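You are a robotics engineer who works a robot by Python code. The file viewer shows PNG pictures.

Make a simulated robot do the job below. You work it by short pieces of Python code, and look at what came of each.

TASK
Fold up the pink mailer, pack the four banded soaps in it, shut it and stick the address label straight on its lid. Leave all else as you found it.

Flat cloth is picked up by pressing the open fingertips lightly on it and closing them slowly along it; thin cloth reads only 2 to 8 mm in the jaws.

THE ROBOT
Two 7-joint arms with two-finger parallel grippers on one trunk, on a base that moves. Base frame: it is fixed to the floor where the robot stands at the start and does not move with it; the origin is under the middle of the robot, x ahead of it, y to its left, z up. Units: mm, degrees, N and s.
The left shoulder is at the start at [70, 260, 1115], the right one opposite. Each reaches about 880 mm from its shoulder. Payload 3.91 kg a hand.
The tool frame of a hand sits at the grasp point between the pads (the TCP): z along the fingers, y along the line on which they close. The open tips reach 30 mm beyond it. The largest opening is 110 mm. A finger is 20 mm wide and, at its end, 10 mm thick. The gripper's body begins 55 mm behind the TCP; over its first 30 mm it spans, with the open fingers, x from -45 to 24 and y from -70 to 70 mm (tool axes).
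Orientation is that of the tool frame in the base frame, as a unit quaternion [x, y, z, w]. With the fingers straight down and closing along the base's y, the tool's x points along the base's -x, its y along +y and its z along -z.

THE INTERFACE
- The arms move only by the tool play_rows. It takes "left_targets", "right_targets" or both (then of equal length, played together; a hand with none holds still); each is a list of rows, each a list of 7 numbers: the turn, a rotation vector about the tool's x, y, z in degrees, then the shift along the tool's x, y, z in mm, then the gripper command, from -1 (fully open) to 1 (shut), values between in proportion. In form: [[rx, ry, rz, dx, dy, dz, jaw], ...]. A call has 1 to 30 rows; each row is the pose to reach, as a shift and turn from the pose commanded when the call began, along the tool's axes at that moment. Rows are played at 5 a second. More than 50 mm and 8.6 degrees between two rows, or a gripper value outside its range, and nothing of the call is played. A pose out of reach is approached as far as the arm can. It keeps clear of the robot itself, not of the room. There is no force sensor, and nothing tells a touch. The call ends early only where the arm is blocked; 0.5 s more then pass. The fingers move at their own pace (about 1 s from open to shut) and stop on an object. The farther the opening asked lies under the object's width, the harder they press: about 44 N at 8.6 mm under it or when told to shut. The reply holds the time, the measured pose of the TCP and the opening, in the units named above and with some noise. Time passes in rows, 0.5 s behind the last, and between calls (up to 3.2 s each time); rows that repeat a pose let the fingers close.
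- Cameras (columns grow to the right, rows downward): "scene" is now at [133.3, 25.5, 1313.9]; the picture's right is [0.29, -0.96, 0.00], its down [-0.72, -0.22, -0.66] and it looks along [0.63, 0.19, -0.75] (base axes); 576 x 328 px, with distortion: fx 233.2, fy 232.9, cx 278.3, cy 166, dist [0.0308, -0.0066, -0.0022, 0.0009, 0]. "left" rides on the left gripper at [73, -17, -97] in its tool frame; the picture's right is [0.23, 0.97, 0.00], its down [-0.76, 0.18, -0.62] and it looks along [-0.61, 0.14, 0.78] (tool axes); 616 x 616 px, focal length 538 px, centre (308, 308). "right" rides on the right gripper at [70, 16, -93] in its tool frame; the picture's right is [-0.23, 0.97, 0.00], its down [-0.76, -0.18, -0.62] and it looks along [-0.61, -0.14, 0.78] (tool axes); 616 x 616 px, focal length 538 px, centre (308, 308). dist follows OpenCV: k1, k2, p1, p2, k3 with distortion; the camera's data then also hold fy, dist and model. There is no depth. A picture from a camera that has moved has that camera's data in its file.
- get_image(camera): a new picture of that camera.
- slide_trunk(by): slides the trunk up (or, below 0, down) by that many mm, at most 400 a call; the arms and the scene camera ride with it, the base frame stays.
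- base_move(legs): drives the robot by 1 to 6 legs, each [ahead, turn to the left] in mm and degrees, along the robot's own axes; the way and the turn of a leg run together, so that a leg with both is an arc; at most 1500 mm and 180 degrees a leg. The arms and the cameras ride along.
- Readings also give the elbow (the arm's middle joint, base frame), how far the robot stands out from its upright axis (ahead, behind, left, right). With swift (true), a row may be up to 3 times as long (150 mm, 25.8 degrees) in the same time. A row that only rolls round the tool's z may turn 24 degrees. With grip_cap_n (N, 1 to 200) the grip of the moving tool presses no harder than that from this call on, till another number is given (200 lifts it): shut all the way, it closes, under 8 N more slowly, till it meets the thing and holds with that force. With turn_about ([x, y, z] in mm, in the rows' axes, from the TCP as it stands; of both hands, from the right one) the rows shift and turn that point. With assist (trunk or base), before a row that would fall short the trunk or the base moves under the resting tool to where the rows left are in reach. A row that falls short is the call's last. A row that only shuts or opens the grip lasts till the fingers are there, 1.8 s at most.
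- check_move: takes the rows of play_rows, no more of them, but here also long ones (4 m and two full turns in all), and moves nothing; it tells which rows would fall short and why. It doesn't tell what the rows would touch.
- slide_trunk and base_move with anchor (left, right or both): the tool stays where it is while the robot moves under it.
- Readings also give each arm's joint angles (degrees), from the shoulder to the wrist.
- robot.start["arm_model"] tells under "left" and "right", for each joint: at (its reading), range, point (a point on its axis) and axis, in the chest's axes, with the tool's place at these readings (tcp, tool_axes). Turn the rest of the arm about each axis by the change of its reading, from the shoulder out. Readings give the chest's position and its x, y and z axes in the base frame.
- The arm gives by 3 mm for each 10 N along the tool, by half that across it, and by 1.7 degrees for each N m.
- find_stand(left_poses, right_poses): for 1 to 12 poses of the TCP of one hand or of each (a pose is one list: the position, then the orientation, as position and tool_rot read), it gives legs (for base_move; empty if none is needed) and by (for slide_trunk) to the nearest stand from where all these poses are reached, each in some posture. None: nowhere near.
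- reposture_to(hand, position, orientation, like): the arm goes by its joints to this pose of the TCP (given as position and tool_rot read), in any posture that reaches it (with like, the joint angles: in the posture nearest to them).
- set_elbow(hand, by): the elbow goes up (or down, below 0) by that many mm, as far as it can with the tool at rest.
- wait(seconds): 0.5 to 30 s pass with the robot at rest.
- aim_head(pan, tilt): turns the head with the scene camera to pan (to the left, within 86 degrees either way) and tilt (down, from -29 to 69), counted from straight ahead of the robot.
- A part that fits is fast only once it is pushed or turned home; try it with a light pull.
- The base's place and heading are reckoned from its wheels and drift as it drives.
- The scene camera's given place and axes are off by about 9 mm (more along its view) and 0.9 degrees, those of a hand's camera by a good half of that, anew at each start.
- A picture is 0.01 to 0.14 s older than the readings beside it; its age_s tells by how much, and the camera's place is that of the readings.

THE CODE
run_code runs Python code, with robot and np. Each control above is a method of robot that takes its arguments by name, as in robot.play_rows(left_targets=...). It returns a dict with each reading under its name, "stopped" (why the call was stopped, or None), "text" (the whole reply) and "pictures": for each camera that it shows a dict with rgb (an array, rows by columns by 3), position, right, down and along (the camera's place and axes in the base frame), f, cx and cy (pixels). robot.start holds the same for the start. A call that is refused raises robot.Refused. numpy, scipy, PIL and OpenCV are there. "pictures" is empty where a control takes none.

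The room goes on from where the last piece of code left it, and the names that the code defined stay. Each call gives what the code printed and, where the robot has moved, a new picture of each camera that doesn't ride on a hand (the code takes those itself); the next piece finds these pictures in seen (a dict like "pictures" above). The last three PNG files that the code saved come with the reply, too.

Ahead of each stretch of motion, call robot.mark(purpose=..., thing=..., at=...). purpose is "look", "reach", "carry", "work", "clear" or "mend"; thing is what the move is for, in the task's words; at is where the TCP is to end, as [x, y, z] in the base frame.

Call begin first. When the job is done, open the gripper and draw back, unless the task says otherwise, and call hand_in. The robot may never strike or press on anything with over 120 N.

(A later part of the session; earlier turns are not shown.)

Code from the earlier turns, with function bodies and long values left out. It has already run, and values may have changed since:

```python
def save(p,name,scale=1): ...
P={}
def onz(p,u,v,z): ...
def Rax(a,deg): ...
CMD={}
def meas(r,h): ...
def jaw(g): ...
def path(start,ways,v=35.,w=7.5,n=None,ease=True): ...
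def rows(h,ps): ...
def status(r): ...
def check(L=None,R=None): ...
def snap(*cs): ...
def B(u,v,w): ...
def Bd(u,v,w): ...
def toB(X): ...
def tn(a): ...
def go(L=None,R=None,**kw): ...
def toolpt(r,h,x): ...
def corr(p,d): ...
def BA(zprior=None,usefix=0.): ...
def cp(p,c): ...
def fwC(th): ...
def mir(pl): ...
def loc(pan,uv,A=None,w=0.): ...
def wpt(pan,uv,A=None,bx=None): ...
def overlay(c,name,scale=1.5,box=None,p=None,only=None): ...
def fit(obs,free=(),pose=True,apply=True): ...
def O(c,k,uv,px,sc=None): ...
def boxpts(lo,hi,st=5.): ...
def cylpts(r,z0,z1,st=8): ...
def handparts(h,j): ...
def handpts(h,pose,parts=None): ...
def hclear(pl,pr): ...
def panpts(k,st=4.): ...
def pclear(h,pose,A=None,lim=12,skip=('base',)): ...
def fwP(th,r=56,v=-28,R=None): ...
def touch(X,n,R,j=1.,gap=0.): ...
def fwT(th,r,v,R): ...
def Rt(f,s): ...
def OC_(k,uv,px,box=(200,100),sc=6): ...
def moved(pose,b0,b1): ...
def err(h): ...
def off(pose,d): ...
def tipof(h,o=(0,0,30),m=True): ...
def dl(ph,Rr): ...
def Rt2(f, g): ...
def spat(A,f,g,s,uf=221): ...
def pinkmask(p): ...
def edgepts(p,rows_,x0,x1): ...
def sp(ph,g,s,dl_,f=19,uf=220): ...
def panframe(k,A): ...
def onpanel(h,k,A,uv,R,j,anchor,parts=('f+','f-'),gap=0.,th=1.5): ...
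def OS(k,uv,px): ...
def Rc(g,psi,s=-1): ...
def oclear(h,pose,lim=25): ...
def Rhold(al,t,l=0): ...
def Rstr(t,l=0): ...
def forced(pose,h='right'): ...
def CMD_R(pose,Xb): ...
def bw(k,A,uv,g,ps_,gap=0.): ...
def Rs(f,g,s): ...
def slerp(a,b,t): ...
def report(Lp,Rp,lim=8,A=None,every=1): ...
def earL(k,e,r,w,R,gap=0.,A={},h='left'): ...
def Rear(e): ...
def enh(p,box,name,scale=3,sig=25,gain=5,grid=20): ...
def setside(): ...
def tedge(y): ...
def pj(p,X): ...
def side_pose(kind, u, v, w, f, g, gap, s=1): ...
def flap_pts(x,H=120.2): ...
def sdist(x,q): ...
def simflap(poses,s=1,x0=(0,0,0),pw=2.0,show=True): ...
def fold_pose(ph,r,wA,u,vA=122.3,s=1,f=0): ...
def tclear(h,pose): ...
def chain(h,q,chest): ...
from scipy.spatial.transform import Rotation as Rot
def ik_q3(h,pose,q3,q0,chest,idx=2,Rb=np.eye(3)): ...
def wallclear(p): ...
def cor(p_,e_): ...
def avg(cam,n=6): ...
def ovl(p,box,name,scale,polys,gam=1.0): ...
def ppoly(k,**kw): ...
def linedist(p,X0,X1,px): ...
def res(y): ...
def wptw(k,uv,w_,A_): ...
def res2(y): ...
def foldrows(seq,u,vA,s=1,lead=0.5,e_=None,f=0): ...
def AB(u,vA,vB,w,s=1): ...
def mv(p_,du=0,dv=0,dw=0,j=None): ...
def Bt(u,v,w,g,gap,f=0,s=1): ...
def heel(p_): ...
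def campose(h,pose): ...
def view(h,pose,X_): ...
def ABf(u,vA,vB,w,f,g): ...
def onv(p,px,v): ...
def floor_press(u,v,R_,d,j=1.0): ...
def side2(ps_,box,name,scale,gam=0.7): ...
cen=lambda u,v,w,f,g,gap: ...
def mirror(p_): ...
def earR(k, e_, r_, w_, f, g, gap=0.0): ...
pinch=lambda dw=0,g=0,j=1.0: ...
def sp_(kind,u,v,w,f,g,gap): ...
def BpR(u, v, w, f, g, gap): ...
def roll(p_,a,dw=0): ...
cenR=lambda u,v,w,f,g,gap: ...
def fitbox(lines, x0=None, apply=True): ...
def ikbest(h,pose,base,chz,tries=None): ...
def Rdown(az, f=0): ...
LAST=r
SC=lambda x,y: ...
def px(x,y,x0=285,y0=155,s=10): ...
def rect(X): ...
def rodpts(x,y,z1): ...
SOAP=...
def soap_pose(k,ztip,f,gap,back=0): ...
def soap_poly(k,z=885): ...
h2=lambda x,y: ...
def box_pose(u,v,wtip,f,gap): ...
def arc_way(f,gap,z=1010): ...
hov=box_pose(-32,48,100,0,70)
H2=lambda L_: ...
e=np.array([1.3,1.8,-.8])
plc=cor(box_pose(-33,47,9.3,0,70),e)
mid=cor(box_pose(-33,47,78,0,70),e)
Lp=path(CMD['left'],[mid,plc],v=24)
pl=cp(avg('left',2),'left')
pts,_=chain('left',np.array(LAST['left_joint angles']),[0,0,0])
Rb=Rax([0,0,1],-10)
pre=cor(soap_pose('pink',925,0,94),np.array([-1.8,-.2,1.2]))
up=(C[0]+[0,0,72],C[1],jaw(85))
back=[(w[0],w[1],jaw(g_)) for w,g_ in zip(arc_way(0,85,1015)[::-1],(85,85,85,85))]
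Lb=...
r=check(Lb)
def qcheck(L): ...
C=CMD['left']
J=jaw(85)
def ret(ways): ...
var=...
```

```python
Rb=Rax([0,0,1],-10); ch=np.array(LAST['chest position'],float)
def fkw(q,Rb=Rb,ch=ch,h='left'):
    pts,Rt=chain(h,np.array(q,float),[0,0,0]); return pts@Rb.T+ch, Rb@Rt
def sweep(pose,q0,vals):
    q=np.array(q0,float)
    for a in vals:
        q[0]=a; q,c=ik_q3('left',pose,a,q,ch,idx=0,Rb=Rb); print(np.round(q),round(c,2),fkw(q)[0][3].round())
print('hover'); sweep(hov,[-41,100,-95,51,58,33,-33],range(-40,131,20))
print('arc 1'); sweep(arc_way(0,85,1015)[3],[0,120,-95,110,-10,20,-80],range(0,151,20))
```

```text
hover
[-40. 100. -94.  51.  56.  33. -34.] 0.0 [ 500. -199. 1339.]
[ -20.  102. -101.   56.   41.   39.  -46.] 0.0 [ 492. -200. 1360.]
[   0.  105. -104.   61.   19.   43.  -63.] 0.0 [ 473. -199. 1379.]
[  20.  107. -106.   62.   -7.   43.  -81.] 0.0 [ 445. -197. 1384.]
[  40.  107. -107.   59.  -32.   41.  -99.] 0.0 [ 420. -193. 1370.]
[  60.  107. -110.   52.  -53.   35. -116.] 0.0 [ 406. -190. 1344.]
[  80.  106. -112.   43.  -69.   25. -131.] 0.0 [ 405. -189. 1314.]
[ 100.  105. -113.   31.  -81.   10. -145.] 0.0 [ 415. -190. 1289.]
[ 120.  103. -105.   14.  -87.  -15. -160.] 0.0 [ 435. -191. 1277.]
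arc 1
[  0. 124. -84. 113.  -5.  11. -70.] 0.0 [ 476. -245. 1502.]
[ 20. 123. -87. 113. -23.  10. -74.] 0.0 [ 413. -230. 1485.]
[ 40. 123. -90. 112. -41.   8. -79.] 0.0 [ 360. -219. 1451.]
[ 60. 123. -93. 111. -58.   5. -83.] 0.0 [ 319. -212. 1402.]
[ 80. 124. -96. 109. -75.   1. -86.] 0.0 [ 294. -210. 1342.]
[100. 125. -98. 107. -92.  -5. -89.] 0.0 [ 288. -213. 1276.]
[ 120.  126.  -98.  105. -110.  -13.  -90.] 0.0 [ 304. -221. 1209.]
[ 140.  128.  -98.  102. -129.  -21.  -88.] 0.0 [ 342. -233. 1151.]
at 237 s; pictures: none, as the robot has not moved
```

```python
def jsim(qa,qb,n=12,jw=J):
    for t in np.linspace(0,1,n+1):
        q=np.array(qa)*(1-t)+np.array(qb)*t; pts,Rt=fkw(q); po=(pts[7],Rt,jw)
        print(round(t,2),pts[7].round(),'tipz',round((pts[7]+30*Rt[:,2])[2]),'zdir',Rt[:,2].round(2),'elb',pts[3].round(),oclear('left',po,40),pclear('left',po,lim=30))
def solve(pose,q1,q0):
    q=np.array(q0,float); q[0]=q1; q,c=ik_q3('left',pose,q1,q,ch,idx=0,Rb=Rb); return q,c
lift=(B(-40,20,150),Rdown(8.7,0),J)
qa,_=solve(lift,-20,[-20,102,-101,56,41,39,-46]); print(qa.round())
for tgt in ((790,-600,1040),(840,-850,1030)):
    qb,c=solve((np.array(tgt,float),Rdown(12.5,0),J),100,[100,40,-115,110,-65,0,0]); print(qb.round(),c); jsim(qa,qb)
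```

```text
[ -20.  107. -102.   66.   40.   36.  -49.]
[ 100.   45. -107.  122.  -78.    1.    8.] 8.133710622703828e-21
0.0 [ 467.   19. 1012.] tipz 982 zdir [-0. -0. -1.] elb [ 501. -207. 1392.] {} {}
0.08 [461. -21. 938.] tipz 908 zdir [ 0.  -0.1 -1. ] elb [ 482. -198. 1361.] {} {'f-/front': 7.4}
0.17 [474. -81. 869.] tipz 839 zdir [ 0.1 -0.2 -1. ] elb [ 474. -194. 1327.] {} {'f+/eFR': 0.3, 'f+/eBR': 20.9, 'f+/oR': 0.5, 'f+/tR': 0.6, 'f+/iR': 0.6, 'f-/front': 0.2, 'body/front': 0.7, 'body/eFR': 0.5, 'body/eBR': 15.7, 'body/oR': 0.6, 'body/tR': 0.4, 'body/iR': 0.4}
0.25 [ 503. -155.  814.] tipz 785 zdir [ 0.1 -0.3 -1. ] elb [ 478. -195. 1291.] {} {'f-/front': 11.7, 'f-/eFR': 9.7, 'f-/oR': 7.4, 'f-/iR': 3.1, 'body/front': 0.8, 'body/eFR': 0.7, 'body/eBR': 3.0, 'body/oR': 0.9, 'body/tR': 2.5, 'body/iR': 1.0, 'body/table': -16.5, 'cam/back': 19.1, 'cam/eFR': 29.1, 'cam/eBR': 14.1, 'cam/oR': 17.7, 'cam/tR': 21.3, 'cam/iR': 10.5, 'cam/table': 7.0, 'wrist/front': 8.8, 'wrist/eFR': 13.6, 'wrist/eBR': 20.6, 'wrist/oR': 13.4, 'wrist/tR': 12.0, 'wrist/iR': 13.4}
0.33 [ 543. -239.  778.] tipz 751 zdir [ 0.  -0.4 -0.9] elb [ 492. -201. 1259.] {'body/bar1': 37.0} {'body/eFR': 11.1, 'body/eBR': 21.3, 'body/oR': 7.5, 'body/iR': 14.6, 'body/table': -59.9, 'cam/back': 21.3, 'cam/eBR': 8.2, 'cam/oR': 2.8, 'cam/iR': 8.9, 'cam/table': -43.0, 'wrist/eFR': 16.5, 'wrist/eBR': 17.4, 'wrist/oR': 9.3, 'wrist/tR': 9.9, 'wrist/iR': 16.2, 'wrist/dR': 28.7, 'wrist/table': 24.4}
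0.42 [ 588. -325.  765.] tipz 739 zdir [-0.  -0.5 -0.9] elb [ 516. -211. 1233.] {'f+/bar1': 33.3, 'body/bar1': 0.6, 'cam/bar1': 11.1, 'wrist/bar1': 13.3} {'body/table': -79.2, 'cam/table': -69.4, 'wrist/table': 1.0}
0.5 [ 630. -407.  774.] tipz 748 zdir [-0.1 -0.5 -0.8] elb [ 549. -227. 1215.] {'f+/bar1': 18.2, 'body/bar1': 0.5, 'body/bar2': 30.6, 'cam/bar1': 12.5, 'wrist/bar1': 0.9} {'body/table': -75.0, 'cam/table': -71.1, 'wrist/table': 0.7}
0.58 [ 667. -478.  799.] tipz 775 zdir [-0.1 -0.6 -0.8] elb [ 586. -246. 1208.] {'f+/bar1': 20.0, 'f+/bar2': 18.6, 'f-/bar1': 26.4, 'body/bar1': 0.6, 'body/bar2': 0.6, 'cam/bar1': 15.2, 'cam/bar2': 1.5, 'wrist/bar1': 7.2, 'wrist/bar2': 18.9} {'body/table': -51.0, 'cam/table': -50.6, 'wrist/table': 21.8}
0.67 [ 696. -534.  837.] tipz 812 zdir [-0.2 -0.5 -0.8] elb [ 626. -268. 1214.] {'f+/bar2': 12.4, 'f-/bar1': 0.9, 'body/bar1': 1.0, 'body/bar2': 1.6, 'cam/bar2': 1.3} {'body/table': -12.0, 'cam/table': -12.0}
0.75 [ 720. -573.  881.] tipz 855 zdir [-0.3 -0.5 -0.9] elb [ 664. -293. 1232.] {'f-/bar1': 23.3, 'f-/bar2': 31.1, 'body/bar1': 35.2, 'body/bar2': 29.0, 'cam/bar2': 24.8, 'cam/slab': 33.5} {}
0.83 [ 742. -595.  929.] tipz 902 zdir [-0.2 -0.3 -0.9] elb [ 698. -320. 1263.] {'f-/bar2': 40.0} {}
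0.92 [ 764. -603.  981.] tipz 952 zdir [-0.2 -0.2 -1. ] elb [ 724. -348. 1304.] {} {}
1.0 [ 790. -600. 1040.] tipz 1010 zdir [-0. -0. -1.] elb [ 740. -376. 1354.] {} {}
[ 100.    5. -111.   87.  -70.   11.   14.] 2.377074168321721e-21
0.0 [ 467.   19. 1012.] tipz 982 zdir [-0. -0. -1.] elb [ 501. -207. 1392.] {} {}
0.08 [456. -26. 916.] tipz 886 zdir [ 0.  -0.1 -1. ] elb [ 479. -195. 1340.] {} {'f+/front': 22.2, 'f-/front': 0.8, 'body/front': 29.8}
0.17 [472. -95. 825.] tipz 796 zdir [ 0.1 -0.2 -1. ] elb [ 474. -195. 1283.] {} {'f+/eFR': 0.8, 'f+/eBR': 27.8, 'f+/oR': 0.3, 'f+/iR': 2.5, 'f-/front': 1.0, 'body/front': 0.5, 'body/eFR': 1.1, 'body/eBR': 2.2, 'body/oR': 0.9, 'body/tR': 1.9, 'body/iR': 0.8, 'body/table': -0.0, 'cam/table': 26.7, 'wrist/front': 17.1}
0.25 [ 510. -185.  752.] tipz 724 zdir [ 0.1 -0.3 -0.9] elb [ 487. -206. 1227.] {} {'body/front': 0.7, 'body/eFR': 0.4, 'body/eBR': 5.7, 'body/oR': 1.2, 'body/iR': 0.9, 'body/table': -83.7, 'cam/back': 29.2, 'cam/eBR': 10.4, 'cam/oR': 8.0, 'cam/iR': 2.8, 'cam/table': -62.2, 'wrist/front': 5.6, 'wrist/eFR': 0.5, 'wrist/eBR': 1.3, 'wrist/oR': 1.2, 'wrist/tR': 1.7, 'wrist/iR': 0.7, 'wrist/table': 2.5}
0.33 [ 563. -287.  704.] tipz 677 zdir [ 0.  -0.5 -0.9] elb [ 516. -228. 1179.] {'body/bar1': 30.8} {'body/table': -140.8, 'cam/table': -126.5, 'wrist/eFR': 27.5, 'wrist/eBR': 23.6, 'wrist/oR': 19.9, 'wrist/iR': 27.2, 'wrist/table': -58.0}
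0.42 [ 623. -395.  685.] tipz 660 zdir [-0.  -0.6 -0.8] elb [ 559. -260. 1144.] {'body/bar1': 21.3, 'wrist/bar1': 1.4} {'body/table': -167.0, 'cam/table': -160.1, 'wrist/table': -89.2}
0.5 [ 681. -501.  693.] tipz 670 zdir [-0.1 -0.6 -0.8] elb [ 610. -301. 1126.] {'body/bar1': 28.1, 'body/bar2': 29.5, 'wrist/bar1': 1.4, 'wrist/bar2': 1.7} {'body/table': -162.8, 'cam/table': -161.7, 'wrist/table': -89.9}
0.58 [ 731. -597.  725.] tipz 702 zdir [-0.2 -0.6 -0.8] elb [ 664. -349. 1127.] {'body/bar1': 27.7, 'body/bar2': 17.4, 'body/slab': 30.6, 'wrist/bar1': 35.6, 'wrist/bar2': 1.4, 'wrist/slab': 25.1} {'body/table': -132.3, 'cam/table': -134.3, 'wrist/table': -62.2}
0.67 [ 770. -680.  773.] tipz 750 zdir [-0.3 -0.6 -0.8] elb [ 715. -403. 1148.] {'body/bar2': 31.2, 'body/slab': 21.6, 'cam/slab': 29.6, 'wrist/bar2': 31.0, 'wrist/slab': 1.2} {'body/table': -81.4, 'cam/table': -83.5, 'wrist/table': -11.0}
0.75 [ 797. -746.  831.] tipz 806 zdir [-0.3 -0.5 -0.8] elb [ 756. -460. 1187.] {'wrist/slab': 39.3} {'body/table': -16.3, 'cam/table': -15.1}
0.83 [ 817. -795.  895.] tipz 868 zdir [-0.3 -0.3 -0.9] elb [ 784. -517. 1240.] {} {}
0.92 [ 830. -829.  961.] tipz 932 zdir [-0.2 -0.2 -1. ] elb [ 795. -575. 1302.] {} {}
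1.0 [ 840. -850. 1030.] tipz 1000 zdir [-0. -0. -1.] elb [ 786. -630. 1368.] {} {}
at 237 s; pictures: none, as the robot has not moved
```

```python
var={}
for a1,a2,a3 in((40,90,70),(60,130,90),(90,150,100),(120,180,120)):
    var[(a1,a2,a3)]=[((475,10,1000),a1,0),((500,-140,1015),a2,0),((590,-275,1015),a3,0),((715,-420,1015),a3*.6,0),((790,-600,1015),a3*.3,0)]
for k,w in var.items():
    L=ret(w); print(k,len(L),qcheck(L))
for tgt,q1 in(((480,-20,1060),60),((500,-100,1060),60),((515,-160,1060),60)):
    qb,c=solve((np.array(tgt,float),Rdown(10,0),J),q1,[60,120,-95,100,-58,10,-83]); print(qb.round(),c); jsim(qa,qb,6)
```

```text
(40, 90, 70) 37 left hand would fall short: row 24, 25, 26, 27, 28, 29, 30 (row 24: joint 1, 2 at its end (1 is at the shoulder); short by 38.0 mm and 3.0 degrees; an
(60, 130, 90) 46 left hand would fall short: row 25, 26, 27, 28, 29, 30 (row 25: joint 1, 2 at its end (1 is at the shoulder); short by 6.0 mm and 1.0 degrees; another
(90, 150, 100) 51 left hand would fall short: row 26, 27, 28, 29, 30 (row 26: joint 1, 2 at its end (1 is at the shoulder); short by 43.0 mm and 4.0 degrees; another po
(120, 180, 120) 58 left hand would fall short: row 27, 28, 29, 30 (row 27: joint 1, 2 at its end (1 is at the shoulder); short by 81.0 mm and 12.0 degrees; another postu
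[  60.  119.  -90.   74.  -68.   21. -111.] 5.247235878510025e-26
0.0 [ 467.   19. 1012.] tipz 982 zdir [-0. -0. -1.] elb [ 501. -207. 1392.] {} {}
0.17 [ 494.   45. 1016.] tipz 986 zdir [ 0.1  0.1 -1. ] elb [ 485. -207. 1407.] {} {}
0.33 [ 507.   59. 1026.] tipz 996 zdir [ 0.1  0.2 -1. ] elb [ 462. -207. 1419.] {} {}
0.5 [ 510.   60. 1037.] tipz 1007 zdir [ 0.1  0.2 -1. ] elb [ 434. -206. 1425.] {} {}
0.67 [ 505.   46. 1046.] tipz 1016 zdir [ 0.   0.2 -1. ] elb [ 403. -205. 1423.] {} {}
0.83 [ 494.   19. 1053.] tipz 1023 zdir [ 0.   0.1 -1. ] elb [ 371. -205. 1412.] {} {}
1.0 [ 480.  -20. 1060.] tipz 1030 zdir [-0. -0. -1.] elb [ 340. -205. 1392.] {} {}
[ 60. 125. -87.  98. -66.  13. -93.] 9.884924357795895e-27
0.0 [ 467.   19. 1012.] tipz 982 zdir [-0. -0. -1.] elb [ 501. -207. 1392.] {} {}
0.17 [ 495.   26. 1010.] tipz 980 zdir [ 0.1  0.1 -1. ] elb [ 485. -209. 1413.] {} {}
0.33 [ 513.   19. 1012.] tipz 983 zdir [ 0.1  0.1 -1. ] elb [ 461. -211. 1431.] {} {}
0.5 [ 522.   -1. 1019.] tipz 989 zdir [ 0.1  0.1 -1. ] elb [ 428. -212. 1442.] {} {}
0.67 [ 523.  -30. 1029.] tipz 1000 zdir [ 0.1  0.1 -1. ] elb [ 390. -213. 1443.] {} {}
0.83 [ 516.  -65. 1044.] tipz 1014 zdir [ 0.   0.1 -1. ] elb [ 349. -214. 1432.] {} {}
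1.0 [ 500. -100. 1060.] tipz 1030 zdir [-0. -0. -1.] elb [ 310. -217. 1410.] {} {}
[ 60. 126. -84. 112. -66.   9. -81.] 7.66180250079276e-24
0.0 [ 467.   19. 1012.] tipz 982 zdir [-0. -0. -1.] elb [ 501. -207. 1392.] {} {}
0.17 [ 495.   13. 1003.] tipz 973 zdir [ 0.1  0.1 -1. ] elb [ 486. -210. 1415.] {} {}
0.33 [516. -10. 999.] tipz 969 zdir [ 0.1  0.1 -1. ] elb [ 461. -211. 1433.] {} {}
0.5 [ 531.  -45. 1003.] tipz 974 zdir [ 0.1  0.1 -1. ] elb [ 427. -213. 1445.] {} {'cam/tuck': 29.1}
0.67 [ 537.  -87. 1016.] tipz 987 zdir [ 0.1  0.  -1. ] elb [ 388. -215. 1447.] {} {'cam/tuck': 28.3}
0.83 [ 533. -127. 1037.] tipz 1007 zdir [ 0. -0. -1.] elb [ 345. -217. 1437.] {} {}
1.0 [ 515. -160. 1060.] tipz 1030 zdir [-0. -0. -1.] elb [ 304. -220. 1415.] {} {}
at 237 s; pictures: scene
```

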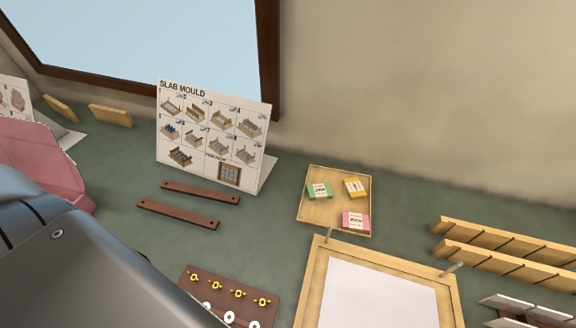

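```python
C=CMD['left']
lift=(B(-48,10,150),Rdown(8.7,0),J)
Lp=[(C[0],C[1],J)]+path((C[0],C[1],J),[up,lift],v=36)
robot.mark(purpose='clear',thing='purple soap',at=[float(x) for x in lift[0]])
r=go(Lp)
pl=cp(avg('left',2),'left'); save(pl,'l.png',1.5)
qa=np.array(LAST['left_joint angles'])
tg=(np.array([495,-125,1055.]),Rdown(10,0),J)
qb,c=solve(tg,65,[60,120,-95,100,-58,10,-83]); print(qb.round(),c); jsim(qa,qb,6)
```

```text
every row is in reach
left at [ 461.1    9.  1012.3] err [0.4 0.8 0.3] aerr 0.2 gap 85.0 q [-38. 107. -98.  67.  54.  28. -42.]
right at [  715.7 -1220.5  1119.1] err [-0.2  0.6 -1.2] aerr 0.0 gap 29.5 q [ 119.   52. -118.  130.  -71.   -8.  -15.]
chest [302.6, -812.6, 1312.0] t 239.4 stopped None
[ 65. 127. -88. 104. -69.  10. -90.] 3.414347144870923e-26
0.0 [ 461.    7. 1013.] tipz 983 zdir [-0.  0. -1.] elb [ 524. -211. 1378.] {} {}
0.17 [ 495.   22. 1008.] tipz 978 zdir [ 0.1  0.1 -1. ] elb [ 510. -214. 1408.] {} {}
0.33 [ 516.   18. 1011.] tipz 982 zdir [ 0.1  0.2 -1. ] elb [ 482. -215. 1434.] {} {}
0.5 [ 525.   -3. 1018.] tipz 989 zdir [ 0.1  0.2 -1. ] elb [ 442. -216. 1451.] {} {}
0.67 [ 525.  -39. 1028.] tipz 998 zdir [ 0.1  0.1 -1. ] elb [ 392. -216. 1452.] {} {}
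0.83 [ 515.  -81. 1041.] tipz 1011 zdir [ 0.   0.1 -1. ] elb [ 340. -217. 1435.] {} {}
1.0 [ 495. -125. 1055.] tipz 1025 zdir [-0. -0. -1.] elb [ 292. -220. 1399.] {} {}
at 239 s; pictures: scene, l.png
```

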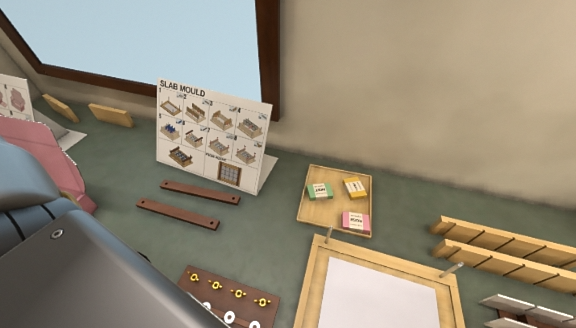

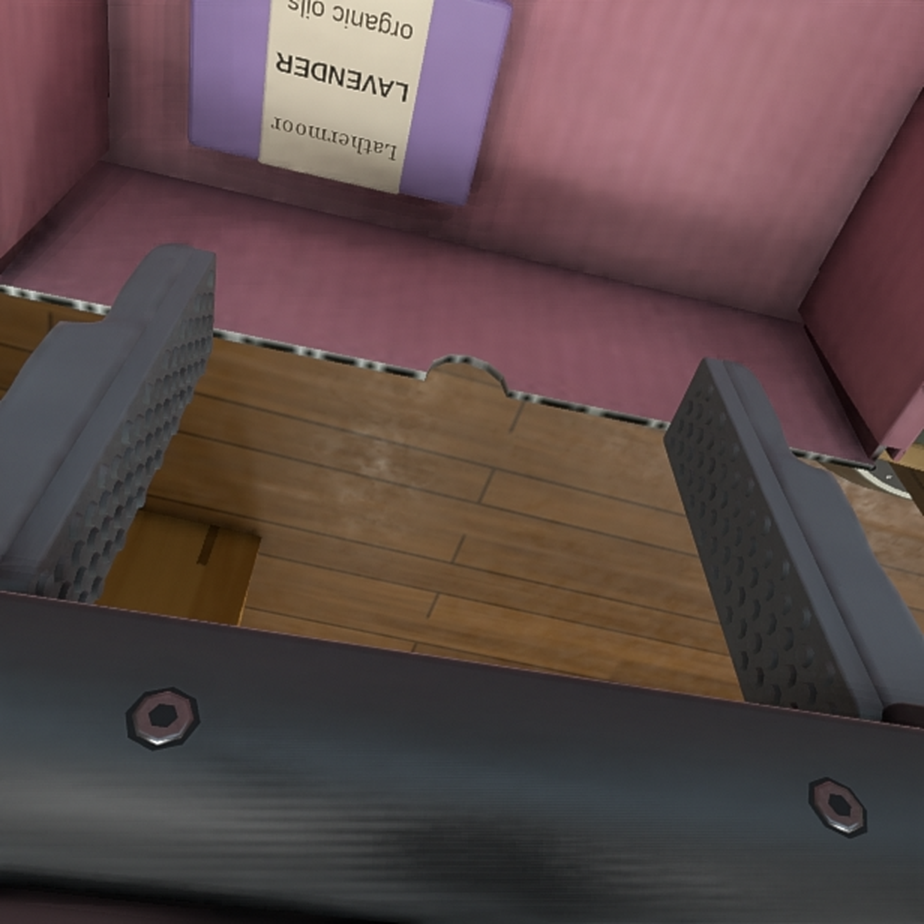

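```python
h15=lambda x,y:(x/1.5-.17,y/1.5-.17)
lines=[(pl,(-75.7,111.6,0),h15(107,160)),(pl,(-75.7,-111.6,0),h15(799,314)),(pl,((-70,111.6,0),(70,111.6,0)),[h15(109,10)]),(pl,((-70,-111.6,0),(70,-111.6,0)),[h15(920,92)])]
fitbox(lines)
print([toB(onz(pl,*h15(*q),881.5)).round(1) for q in[(190,146),(467,204),(512,6)]])
tg=(np.array([495,-125,1040.]),Rdown(10,0),J)
qb,c=solve(tg,68,[60,120,-95,100,-58,10,-83]); print(qb.round(),c); jsim(qa,qb,6)
robot.mark(purpose='reach',thing='pink soap',at=[float(x) for x in soap_pose('pink',873,0,94)[0]])
try:
    r=robot.reposture_to(hand='left',position=[float(x) for x in tg[0]],orientation=[float(x) for x in Rot.from_matrix(tg[1]).as_quat()],like=[float(x) for x in qb])
    LAST=r; CMD['left']=tg; status(r); print(r['left_elbow'])
    Lb=path(tg,[(np.array(p,float),Rdown(10,0),J) for p in((595,-280,1025),(715,-420,1015),(790,-600,1015))]+[(np.array([835,-760,1015.]),pre[1],jaw(89)),(np.array([843,-850,995.]),pre[1],jaw(93)),pre],v=44)
    Lb=[(p,R,J if i<len(Lb)-8 else jaw(94)) for i,(p,R,j) in enumerate(Lb)]
    print(len(Lb),[(i,oclear('left',p,35),pclear('left',p,lim=20)) for i,p in enumerate(Lb) if oclear('left',p,35) or pclear('left',p,lim=20)])
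    r=go(Lb)
    pl=cp(avg('left',3),'left'); ovl(pl,(0,0,616,616),'l.png',2,[(soap_poly('pink'),(0,255,255))])
except robot.Refused as e: print('refused',e)
```

```text
[511.1   3.2   8.5] [ 3.5 -0.6 -1.8 -0.4  1.2  0.7]
[array([-59.1,  84.3,  19.5]), array([-57.4,   7.4,  19.5]), array([-6.7,  8.2, 19.5])]
[ 68. 126. -91. 104. -69.   8. -91.] 7.385293371086268e-26
0.0 [ 461.    7. 1013.] tipz 983 zdir [-0.  0. -1.] elb [ 524. -211. 1378.] {} {}
0.17 [ 494.   23. 1008.] tipz 978 zdir [ 0.1  0.1 -1. ] elb [ 509. -213. 1408.] {} {}
0.33 [ 513.   21. 1010.] tipz 980 zdir [ 0.1  0.2 -1. ] elb [ 480. -214. 1433.] {} {}
0.5 [ 520.   -0. 1014.] tipz 985 zdir [ 0.1  0.2 -1. ] elb [ 438. -214. 1447.] {} {}
0.67 [ 520.  -36. 1020.] tipz 991 zdir [ 0.1  0.2 -1. ] elb [ 389. -214. 1446.] {} {}
0.83 [ 511.  -80. 1030.] tipz 1000 zdir [ 0.   0.1 -1. ] elb [ 338. -214. 1425.] {} {}
1.0 [ 495. -125. 1040.] tipz 1010 zdir [-0. -0. -1.] elb [ 292. -217. 1386.] {} {}
left at [ 493.  -123.9 1041.2] err [-2.   1.1  1.2] aerr 0.2 gap 85.0 q [ 64. 126. -90. 105. -66.   9. -90.]
right at [  715.6 -1220.7  1119.1] err [-0.3  0.4 -1.2] aerr 0.0 gap 29.5 q [ 119.   52. -117.  130.  -71.   -8.  -15.]
chest [302.7, -811.7, 1310.7] t 243.4 stopped None
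[298.5, -221.0, 1397.1]
24 []
left hand would fall short: row 17, 18, 19, 20, 21, 22, 23, 24 (row 17: joint 1, 2 at its end (1 is at the shoulder); short by 41.0 mm and 1.0 degrees; another posture of the arm reaches the last pose; with assist the robot looks for a place from which the rows are in reach)
NOT PLAYED
at 243 s; pictures: scene, l.png
```

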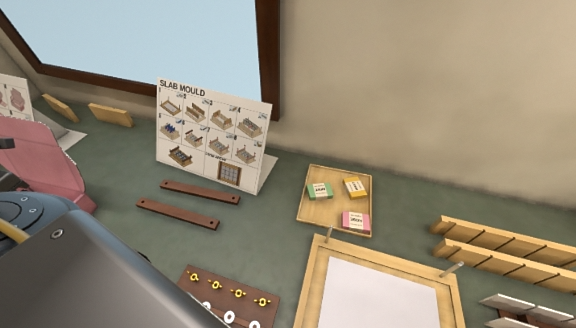

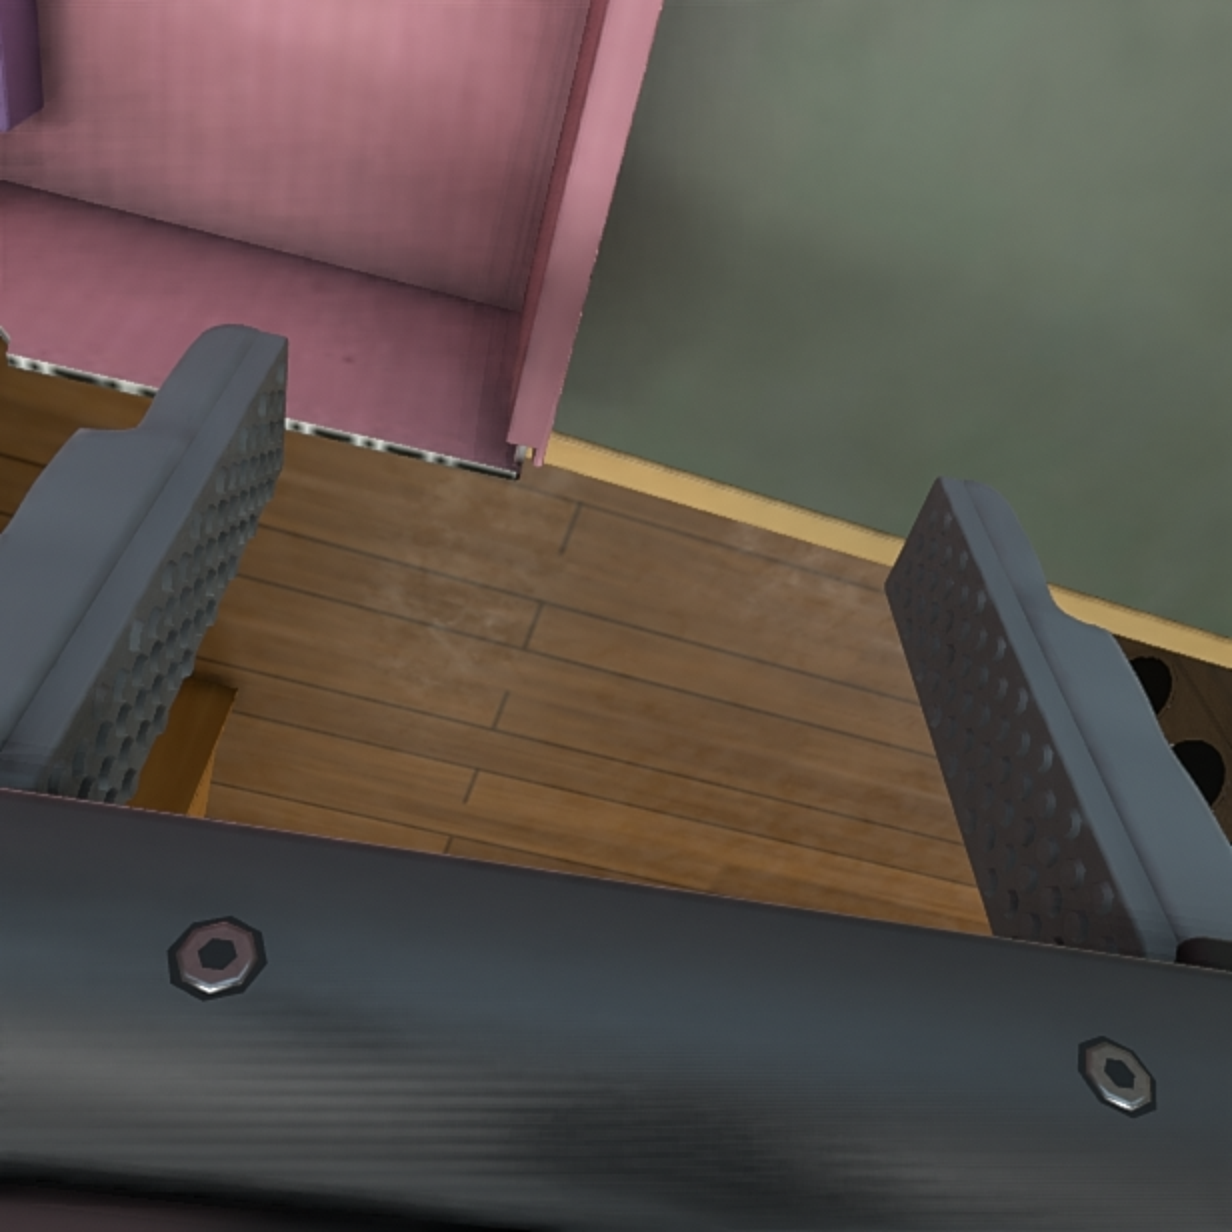

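```python
def ret2(f,az=10,st=None):
    st=st or CMD['left']
    return path(st,[(np.array(p,float),Rdown(az,ff),J) for p,ff in(((595,-280,1025),f),((715,-420,1015),f),((790,-600,1015),f*.5))]+[(np.array([835,-760,1015.]),pre[1],J),(np.array([843,-850,995.]),pre[1],J),pre],v=44)
for f in(10,20,30,40): L=ret2(f); print(f,len(L),qcheck(L))
qa=np.array(LAST['left_joint angles'])
for tgt,q1 in(((790,-600,1040),100),((835,-800,1060),100),((840,-860,1040),95)):
    qb,c=solve((np.array(tgt,float),Rdown(12.5,0),J),q1,[100,40,-115,110,-65,0,0]); print(qb.round(),c); jsim(qa,qb,8)
```

```text
10 24 every row is in reach
20 24 every row is in reach
30 24 left hand would fall short: row 16, 17, 18, 19, 20, 21, 22, 23, 24 (row 16: joint 1, 2 at its end (1 is at the shoulder); short by 19.0 mm and 2.0 deg
40 25 left hand would fall short: row 10, 11, 12, 13, 14, 15, 16, 17, 18, 19, 20, 21, 22, 23, 24, 25 (row 10: joint 4 at its end (1 is at the shoulder); sho
[ 100.   45. -107.  122.  -78.    1.    8.] 8.133710622703828e-21
0.0 [ 496. -126. 1042.] tipz 1012 zdir [ 0.  0. -1.] elb [ 296. -218. 1398.] {} {}
0.12 [ 563. -181. 1005.] tipz 976 zdir [-0.  -0.1 -1. ] elb [ 350. -198. 1361.] {} {'cam/tuck': 23.6, 'cam/dR': 20.4}
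0.25 [ 623. -242.  983.] tipz 954 zdir [-0.  -0.2 -1. ] elb [ 410. -189. 1332.] {} {'f-/dR': 26.7, 'body/dR': 9.0}
0.38 [ 675. -307.  974.] tipz 945 zdir [-0.1 -0.2 -1. ] elb [ 474. -193. 1311.] {} {}
0.5 [ 716. -373.  976.] tipz 946 zdir [-0.1 -0.2 -1. ] elb [ 538. -210. 1300.] {} {}
0.62 [ 748. -437.  985.] tipz 956 zdir [-0.1 -0.2 -1. ] elb [ 600. -237. 1300.] {} {}
0.75 [ 770. -497. 1000.] tipz 971 zdir [-0.1 -0.1 -1. ] elb [ 656. -275. 1310.] {} {}
0.88 [ 783. -551. 1019.] tipz 989 zdir [-0.1 -0.1 -1. ] elb [ 703. -322. 1328.] {} {}
1.0 [ 790. -600. 1040.] tipz 1010 zdir [-0. -0. -1.] elb [ 740. -376. 1354.] {} {}
[ 100.   14. -104.   95.  -78.    9.   14.] 4.0197977744975715e-26
0.0 [ 496. -126. 1042.] tipz 1012 zdir [ 0.  0. -1.] elb [ 296. -218. 1398.] {} {}
0.12 [ 589. -182.  998.] tipz 968 zdir [-0.  -0.1 -1. ] elb [ 374. -193. 1353.] {} {'f-/dR': 19.4, 'body/dR': 20.2, 'cam/lid': 29.3, 'cam/tuck': 28.1, 'cam/dR': 22.4}
0.25 [ 674. -255.  972.] tipz 943 zdir [-0.  -0.2 -1. ] elb [ 459. -191. 1317.] {} {'body/dR': 29.8}
0.38 [ 747. -340.  964.] tipz 934 zdir [-0.1 -0.2 -1. ] elb [ 547. -213. 1295.] {} {}
0.5 [ 803. -434.  969.] tipz 940 zdir [-0.1 -0.2 -1. ] elb [ 629. -256. 1288.] {'cam/slab': 24.1} {}
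0.62 [ 840. -530.  986.] tipz 957 zdir [-0.1 -0.2 -1. ] elb [ 700. -318. 1294.] {'f+/slab': 37.2, 'cam/slab': 2.0} {}
0.75 [ 857. -626. 1010.] tipz 980 zdir [-0.1 -0.1 -1. ] elb [ 752. -394. 1313.] {'cam/slab': 4.6} {}
0.88 [ 855. -717. 1036.] tipz 1006 zdir [-0.1 -0.1 -1. ] elb [ 784. -481. 1340.] {} {}
1.0 [ 835. -800. 1060.] tipz 1030 zdir [-0. -0. -1.] elb [ 790. -572. 1371.] {} {}
[  95.    5. -100.   83.  -81.    6.   10.] 1.2424854634509184e-20
0.0 [ 496. -126. 1042.] tipz 1012 zdir [ 0.  0. -1.] elb [ 296. -218. 1398.] {} {}
0.12 [ 593. -176.  996.] tipz 966 zdir [-0.  -0.1 -1. ] elb [ 381. -192. 1351.] {} {'f-/dR': 13.9, 'body/dR': 14.0, 'cam/lid': 27.1, 'cam/tuck': 25.8, 'cam/dR': 23.5}
0.25 [ 684. -247.  966.] tipz 937 zdir [-0.  -0.2 -1. ] elb [ 474. -193. 1314.] {} {'body/dR': 26.8}
0.38 [ 763. -336.  953.] tipz 924 zdir [-0.1 -0.2 -1. ] elb [ 567. -221. 1288.] {'f-/bar2': 33.4} {}
0.5 [ 824. -437.  955.] tipz 925 zdir [-0.1 -0.2 -1. ] elb [ 652. -274. 1277.] {'f+/slab': 32.5, 'cam/slab': 2.6} {}
0.62 [ 864. -545.  968.] tipz 939 zdir [-0.1 -0.2 -1. ] elb [ 722. -347. 1279.] {'f+/slab': 23.1, 'f-/slab': 16.1, 'body/slab': 24.9, 'cam/slab': 1.2, 'wrist/slab': 38.8} {}
0.75 [ 880. -655.  990.] tipz 961 zdir [-0.1 -0.1 -1. ] elb [ 770. -435. 1294.] {'body/slab': 38.4, 'cam/slab': 14.2} {}
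0.88 [ 872. -762. 1016.] tipz 986 zdir [-0.1 -0.1 -1. ] elb [ 793. -533. 1315.] {} {}
1.0 [ 840. -860. 1040.] tipz 1010 zdir [-0. -0. -1.] elb [ 788. -633. 1340.] {} {}
at 243 s; pictures: scene
```

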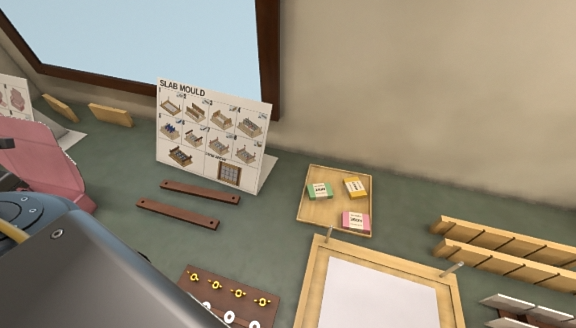

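```python
Lb=ret2(15); Lb=[(p,R,J if i<len(Lb)-8 else jaw(94)) for i,(p,R,j) in enumerate(Lb)]
print(len(Lb),[(i,oclear('left',p,35),pclear('left',p,lim=20)) for i,p in enumerate(Lb) if oclear('left',p,35) or pclear('left',p,lim=20)])
robot.mark(purpose='reach',thing='pink soap',at=[float(x) for x in soap_pose('pink',873,0,94)[0]])
r=go(Lb)
pl=cp(avg('left',3),'left'); ovl(pl,(0,0,616,616),'l.png',2,[(soap_poly('pink'),(0,255,255))])
```

```text
24 []
every row is in reach
left at [ 843.2 -869.6  951.9] err [ 0.4  0.2 -1.9] aerr 0.2 gap 94.0 q [  92.   -0. -116.   77.  -65.    8.   11.]
right at [  715.9 -1221.   1118.8] err [ 0.   0.1 -1.5] aerr 0.0 gap 29.5 q [ 119.   52. -118.  130.  -71.   -8.  -15.]
chest [302.9, -811.7, 1314.0] t 249.1 stopped None
at 249 s; pictures: scene, l.png
```

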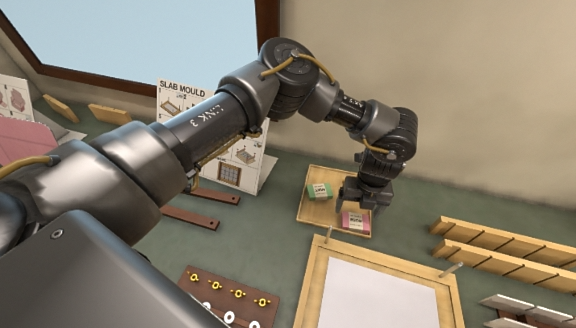

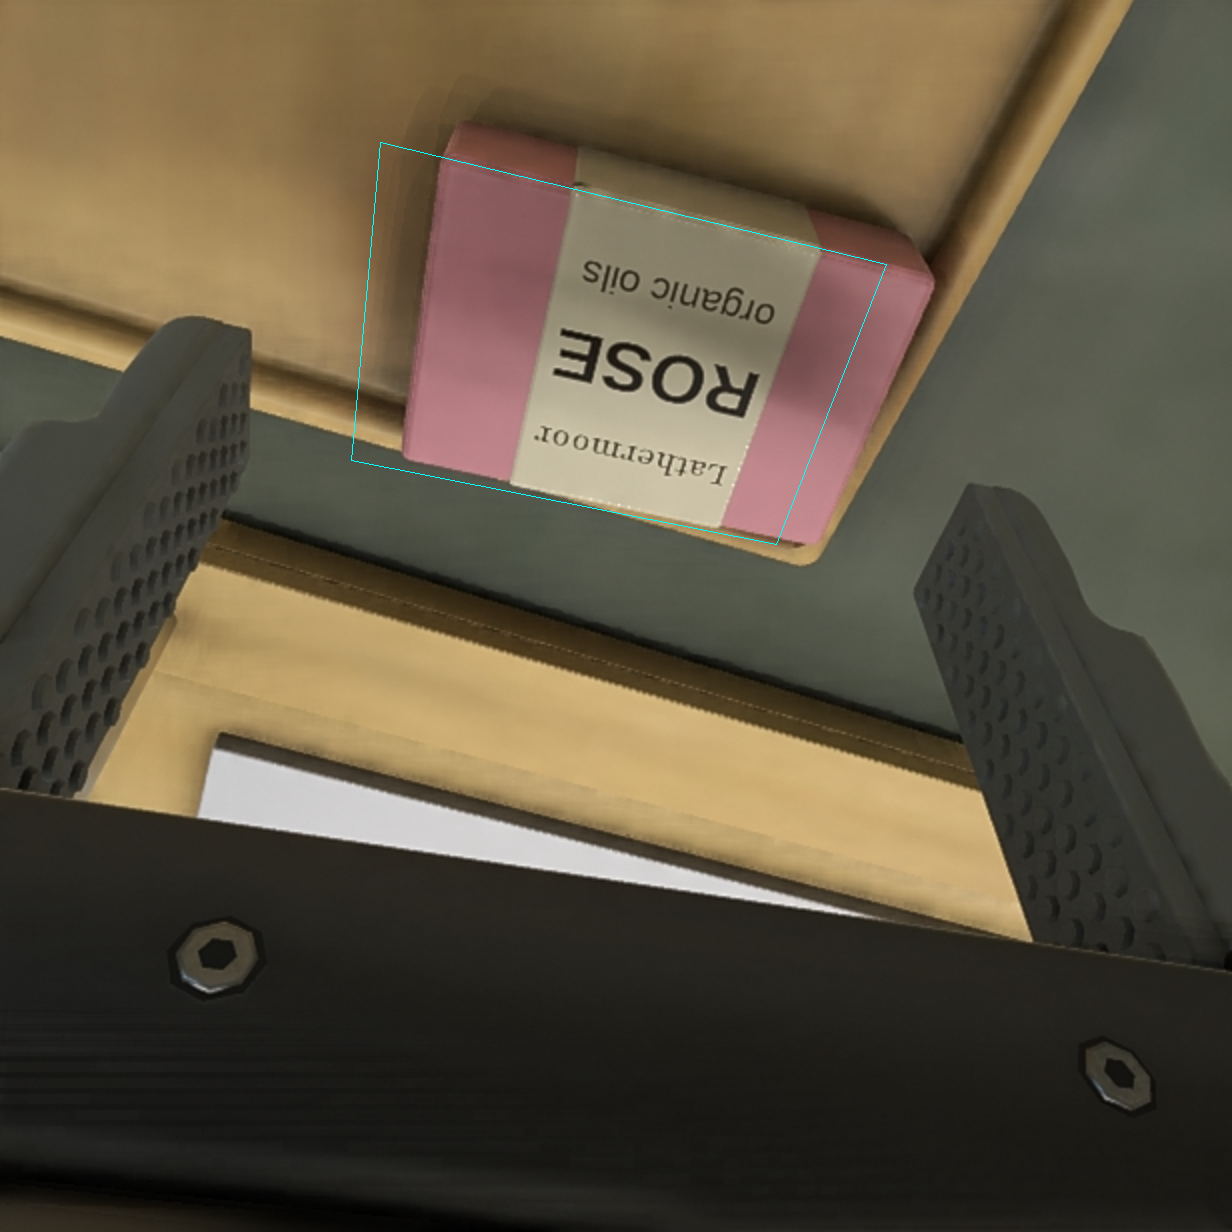

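```python
X=[onz(pl,*h2(*q),884) for q in[(443,158),(936,284),(824,546),(403,457)]]; print(rect(X))
c,_,_,a1,a2=rect(X); SOAP['pink']=dict(c=c,az=(a1+a2+90)/2-.5)
for k in('green','yellow'): SOAP[k]['c']=SOAP[k]['c']+np.array([0,-7,0])
g=soap_pose('pink',876.3,0,92)
G=jaw(70)
def carry(st,u,v,f,fmid,wt=9.3,az=None):
    pl_=box_pose(u,v,wt,f,70); hv=box_pose(u,v,88,f,70)
    az0=np.degrees(np.arctan2(st[1][1,0],st[1][0,0])); 
    W=[(st[0]+[0,0,35],st[1],G)]+[(np.array(p,float),Rdown(az0+(8.5-az0)*t,ff),G) for p,t,ff in az]+[(hv[0]+Bd(0,-35,18),hv[1],G),hv]
    return W,pl_
def wayback(pl_,u,v,f,fm,pre_,tail):
    hv=box_pose(u,v,84,f,85)
    return [hv]+[(np.array(p,float),Rdown(8.5,ff),J) for p,ff in(((505,-150,1005),(f+fm)/2),((595,-280,1015),fm),((715,-420,1015),fm))]+tail+[pre_]
preG=soap_pose('green',925,18,94)
W,plc=carry(g,-33,-46,0,0,az=[((848,-835,1000),.1,2),((835,-740,1025),.3,6),((790,-600,1020),.6,10),((715,-420,1015),1,12),((595,-280,1015),1,12),((515,-165,1005),1,5)])
for fm in(8,12,15,20):
    L=[g]+W+[plc]+wayback(plc,-33,-46,0,fm,preG,[(np.array([795,-600,1015.]),Rdown(15,16),J),(np.array([860,-715,995.]),Rdown(24,18),J)])
    print(fm,len(L),qcheck(L))
```

```text
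(array([ 843.2, -878.6,  884. ]), np.float64(77.3), np.float64(50.8), np.float64(-78.3), np.float64(-167.7))
8 18 every row is in reach
12 18 every row is in reach
15 18 every row is in reach
20 18 every row is in reach
at 249 s; pictures: scene
```

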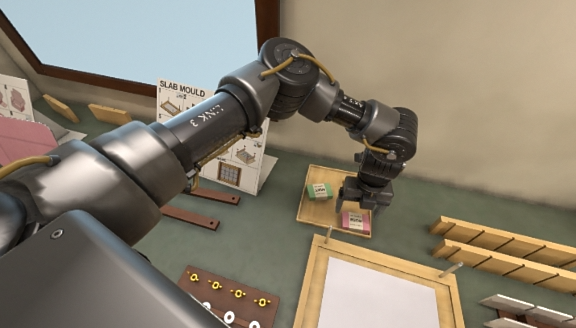

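```python
Lp=path(CMD['left'],[g],v=25)
robot.mark(purpose='reach',thing='pink soap',at=[float(x) for x in g[0]])
r=go(Lp+[(g[0],g[1],G)]*2)
zpick=meas(LAST,'left')[0][2]
snap('left'); save(P['left'],'l.png')
```

```text
every row is in reach
left at [ 844.1 -877.8  906.8] err [0.9 0.8 0.5] aerr 0.2 gap 76.8 q [  87.   -3. -119.   70.  -62.    6.    7.]
right at [  715.7 -1221.   1118.9] err [-0.2  0.1 -1.4] aerr 0.0 gap 29.5 q [ 119.   52. -118.  130.  -71.   -8.  -15.]
chest [302.7, -811.6, 1314.0] t 251.4 stopped None
at 251 s; pictures: scene, l.png
```

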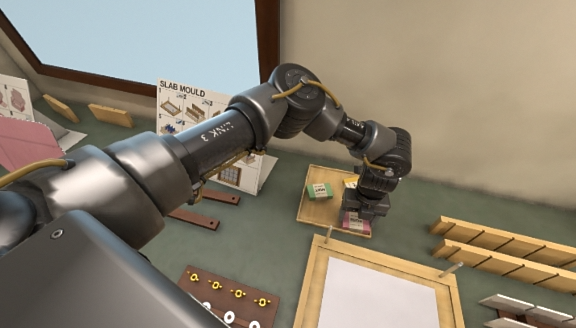

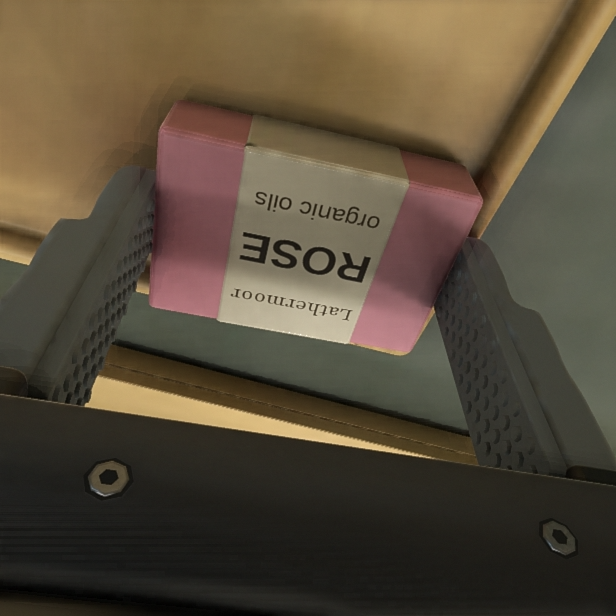

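```python
wt=902.0+(zpick-903.8)-30-862
W,plc=carry(CMD['left'],-34,-47,0,0,wt=wt,az=[((848,-835,995),.1,2),((830,-735,1020),.3,6),((790,-600,1018),.6,10),((715,-420,1015),1,12),((595,-280,1012),1,12),((515,-165,1003),1,5)])
Lc=path(CMD['left'],W,v=44); print(len(Lc),[(i,oclear('left',p,35),pclear('left',p,lim=15)) for i,p in enumerate(Lc) if oclear('left',p,35) or pclear('left',p,lim=15)])
robot.mark(purpose='carry',thing='pink soap',at=[float(x) for x in plc[0]])
r=go(Lc)
if r is not None and not r['stopped'] and r['left_finger_gap']>74:
    pl=cp(avg('left',2),'left'); save(pl,'l.png',1.5)
    e=err('left'); plc2=cor(plc,e); Lp=path(CMD['left'],[plc2],v=24)
    print(qcheck(Lp+wayback(plc,-34,-47,0,15,preG,[(np.array([795,-600,1015.]),Rdown(15,16),J),(np.array([860,-715,995.]),Rdown(24,18),J)])))
```

```text
27 []
every row is in reach
left at [483.9 -46.9 980.8] err [-0.4  1.4  0.8] aerr 0.2 gap 76.8 q [  76.  118. -105.   80.  -64.   11. -108.]
right at [  715.6 -1220.8  1119.1] err [-0.3  0.3 -1.2] aerr 0.0 gap 29.5 q [ 120.   52. -117.  130.  -71.   -8.  -15.]
chest [302.1, -812.2, 1311.0] t 257.3 stopped None
every row is in reach
at 257 s; pictures: scene, l.png
```

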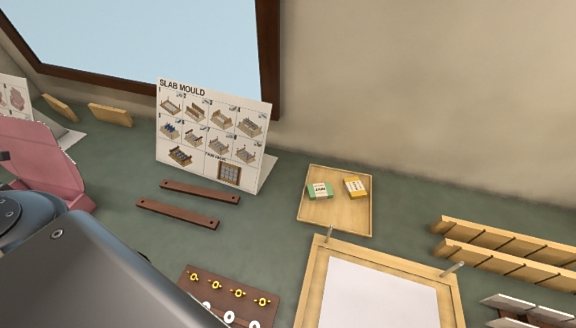

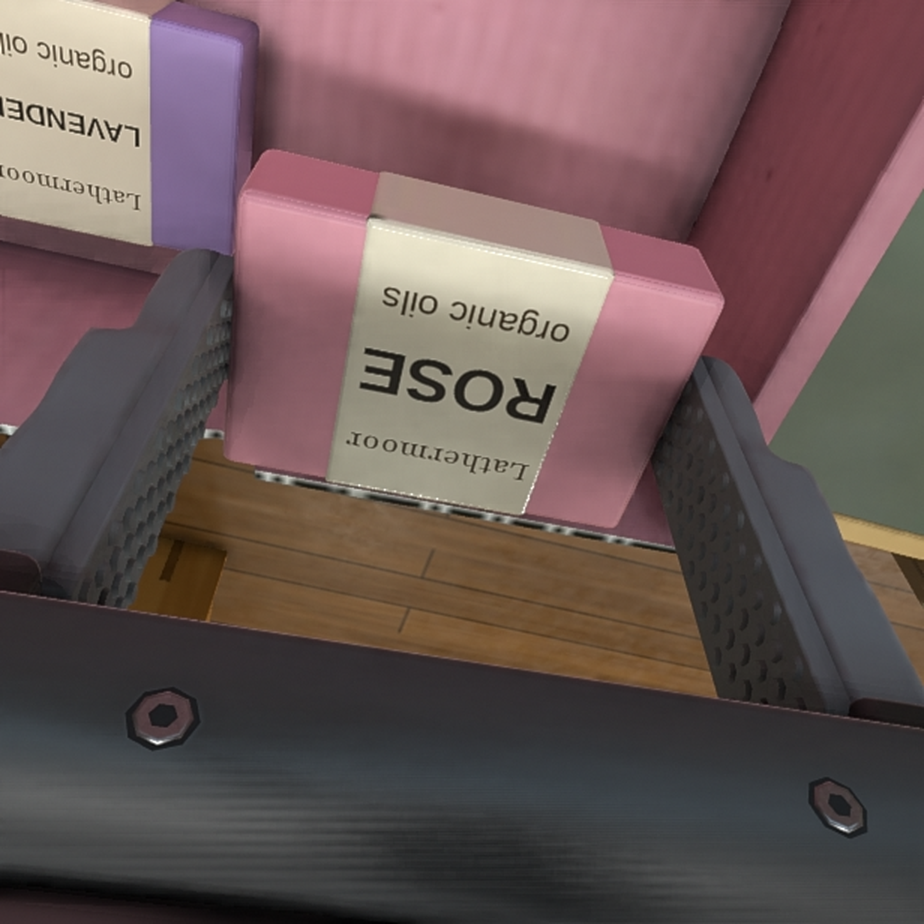

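```python
print([toB(onz(pl,*h15(*q),862.5)).round(1) for q in[(790,2),(693,230)]],[toB(onz(pl,*h15(*q),881.5)).round(1) for q in[(243,42),(228,250)]],[toB(onz(pl,*h15(*q),931.4)).round(1) for q in[(920,110),(757,405),(922,205),(772,442)]])
print(pclear('left',(plc[0],plc[1],J),lim=12))
r=go(Lp)
print(toB(meas(LAST,'left')[0]))
pl=cp(avg('left',2),'left'); save(pl,'l0.png',1)
C=CMD['left']
tailG=[(np.array([795,-600,1015.]),Rdown(15,16),J),(np.array([860,-715,995.]),Rdown(24,18),J)]
Wb=wayback(plc,-34,-47,0,15,preG,tailG); Wb[0]=(C[0]+[0,0,70],C[1],J)
Lb=[(C[0],C[1],J)]+path((C[0],C[1],J),Wb,v=44); Lb=[(p,R,J if i<len(Lb)-8 else jaw(94)) for i,(p,R,j) in enumerate(Lb)]
print(len(Lb),[(i,oclear('left',p,35),pclear('left',p,lim=7)) for i,p in enumerate(Lb) if oclear('left',p,35) or pclear('left',p,lim=7)]); print(qcheck(Lb))
```

```text
[array([  25.5, -111.4,    0.5]), array([ -30.6, -111.7,    0.5])] [array([-7.3,  7.2, 19.5]), array([-56.2,   7.8,  19.5])] [array([  20.6, -114. ,   69.4]), array([ -40.9, -114.3,   69.4]), array([   6.2, -123.7,   69.4]), array([ -49.2, -122. ,   69.4])]
{'f+/tR': 7.3, 'f+/iR': 8.5}
every row is in reach
left at [485.4 -50.8 904.6] err [ 0.6 -1.1  0.4] aerr 0.2 gap 76.8 q [  87.  114. -126.   75.  -53.   10. -107.]
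right at [  715.9 -1220.8  1119.6] err [ 0.   0.3 -0.7] aerr 0.0 gap 29.5 q [ 119.   52. -118.  130.  -71.   -8.  -15.]
chest [301.4, -811.6, 1314.2] t 258.7 stopped None
[-33.3 -49.6  42.6]
26 [(0, {}, {'f+/tR': 5.8, 'f+/iR': 7.0}), (1, {}, {'f+/tR': 5.9, 'f+/iR': 7.0})]
every row is in reach
at 259 s; pictures: scene, l0.png
```

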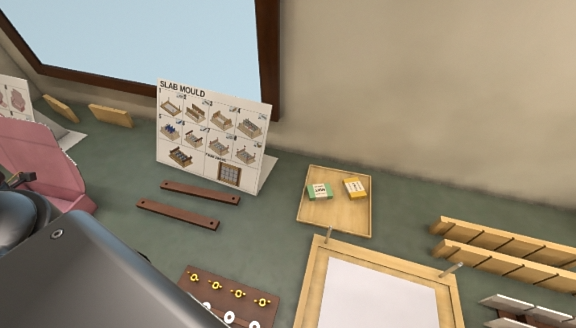

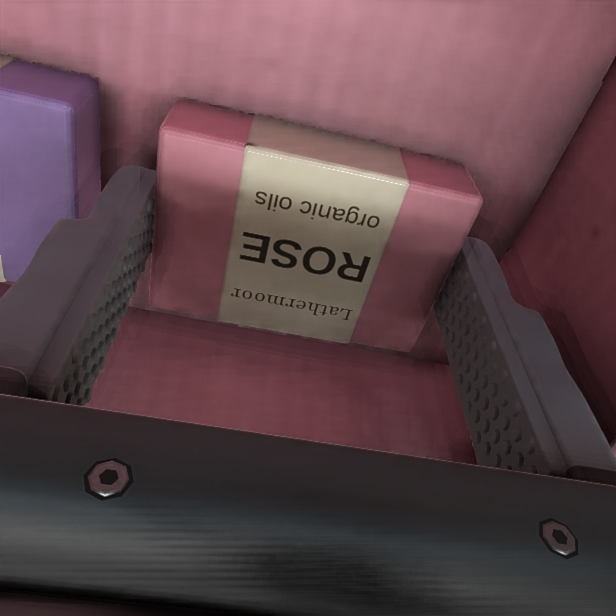

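```python
Wb[0]=(C[0]+[0,0,92],C[1],J); Wb[1]=(np.array([505,-150,1015.]),Wb[1][1],J)
Lb=[(C[0],C[1],J)]+path((C[0],C[1],J),Wb,v=44); Lb=[(p,R,J if i<len(Lb)-8 else jaw(94)) for i,(p,R,j) in enumerate(Lb)]
robot.mark(purpose='reach',thing='green soap',at=[float(x) for x in soap_pose('green',872,18,94)[0]])
r=go(Lb)
pl=cp(avg('left',3),'left'); ovl(pl,(0,0,616,616),'l.png',2,[(soap_poly('green',884),(0,255,255)),(soap_poly('yellow',884),(0,255,255))])
```

```text
every row is in reach
Traceback (most recent call last):
  File "code189", line 4, in <module>
    r=go(Lb)
  File "code11", line 6, in go
    return play(L,R,**kw)
  File "code6", line 42, in play
    r=robot.play_rows(**a,**kw);LAST=r
Refused: row 6 steps farther than a row can; nothing moved
at 259 s; pictures: scene
```

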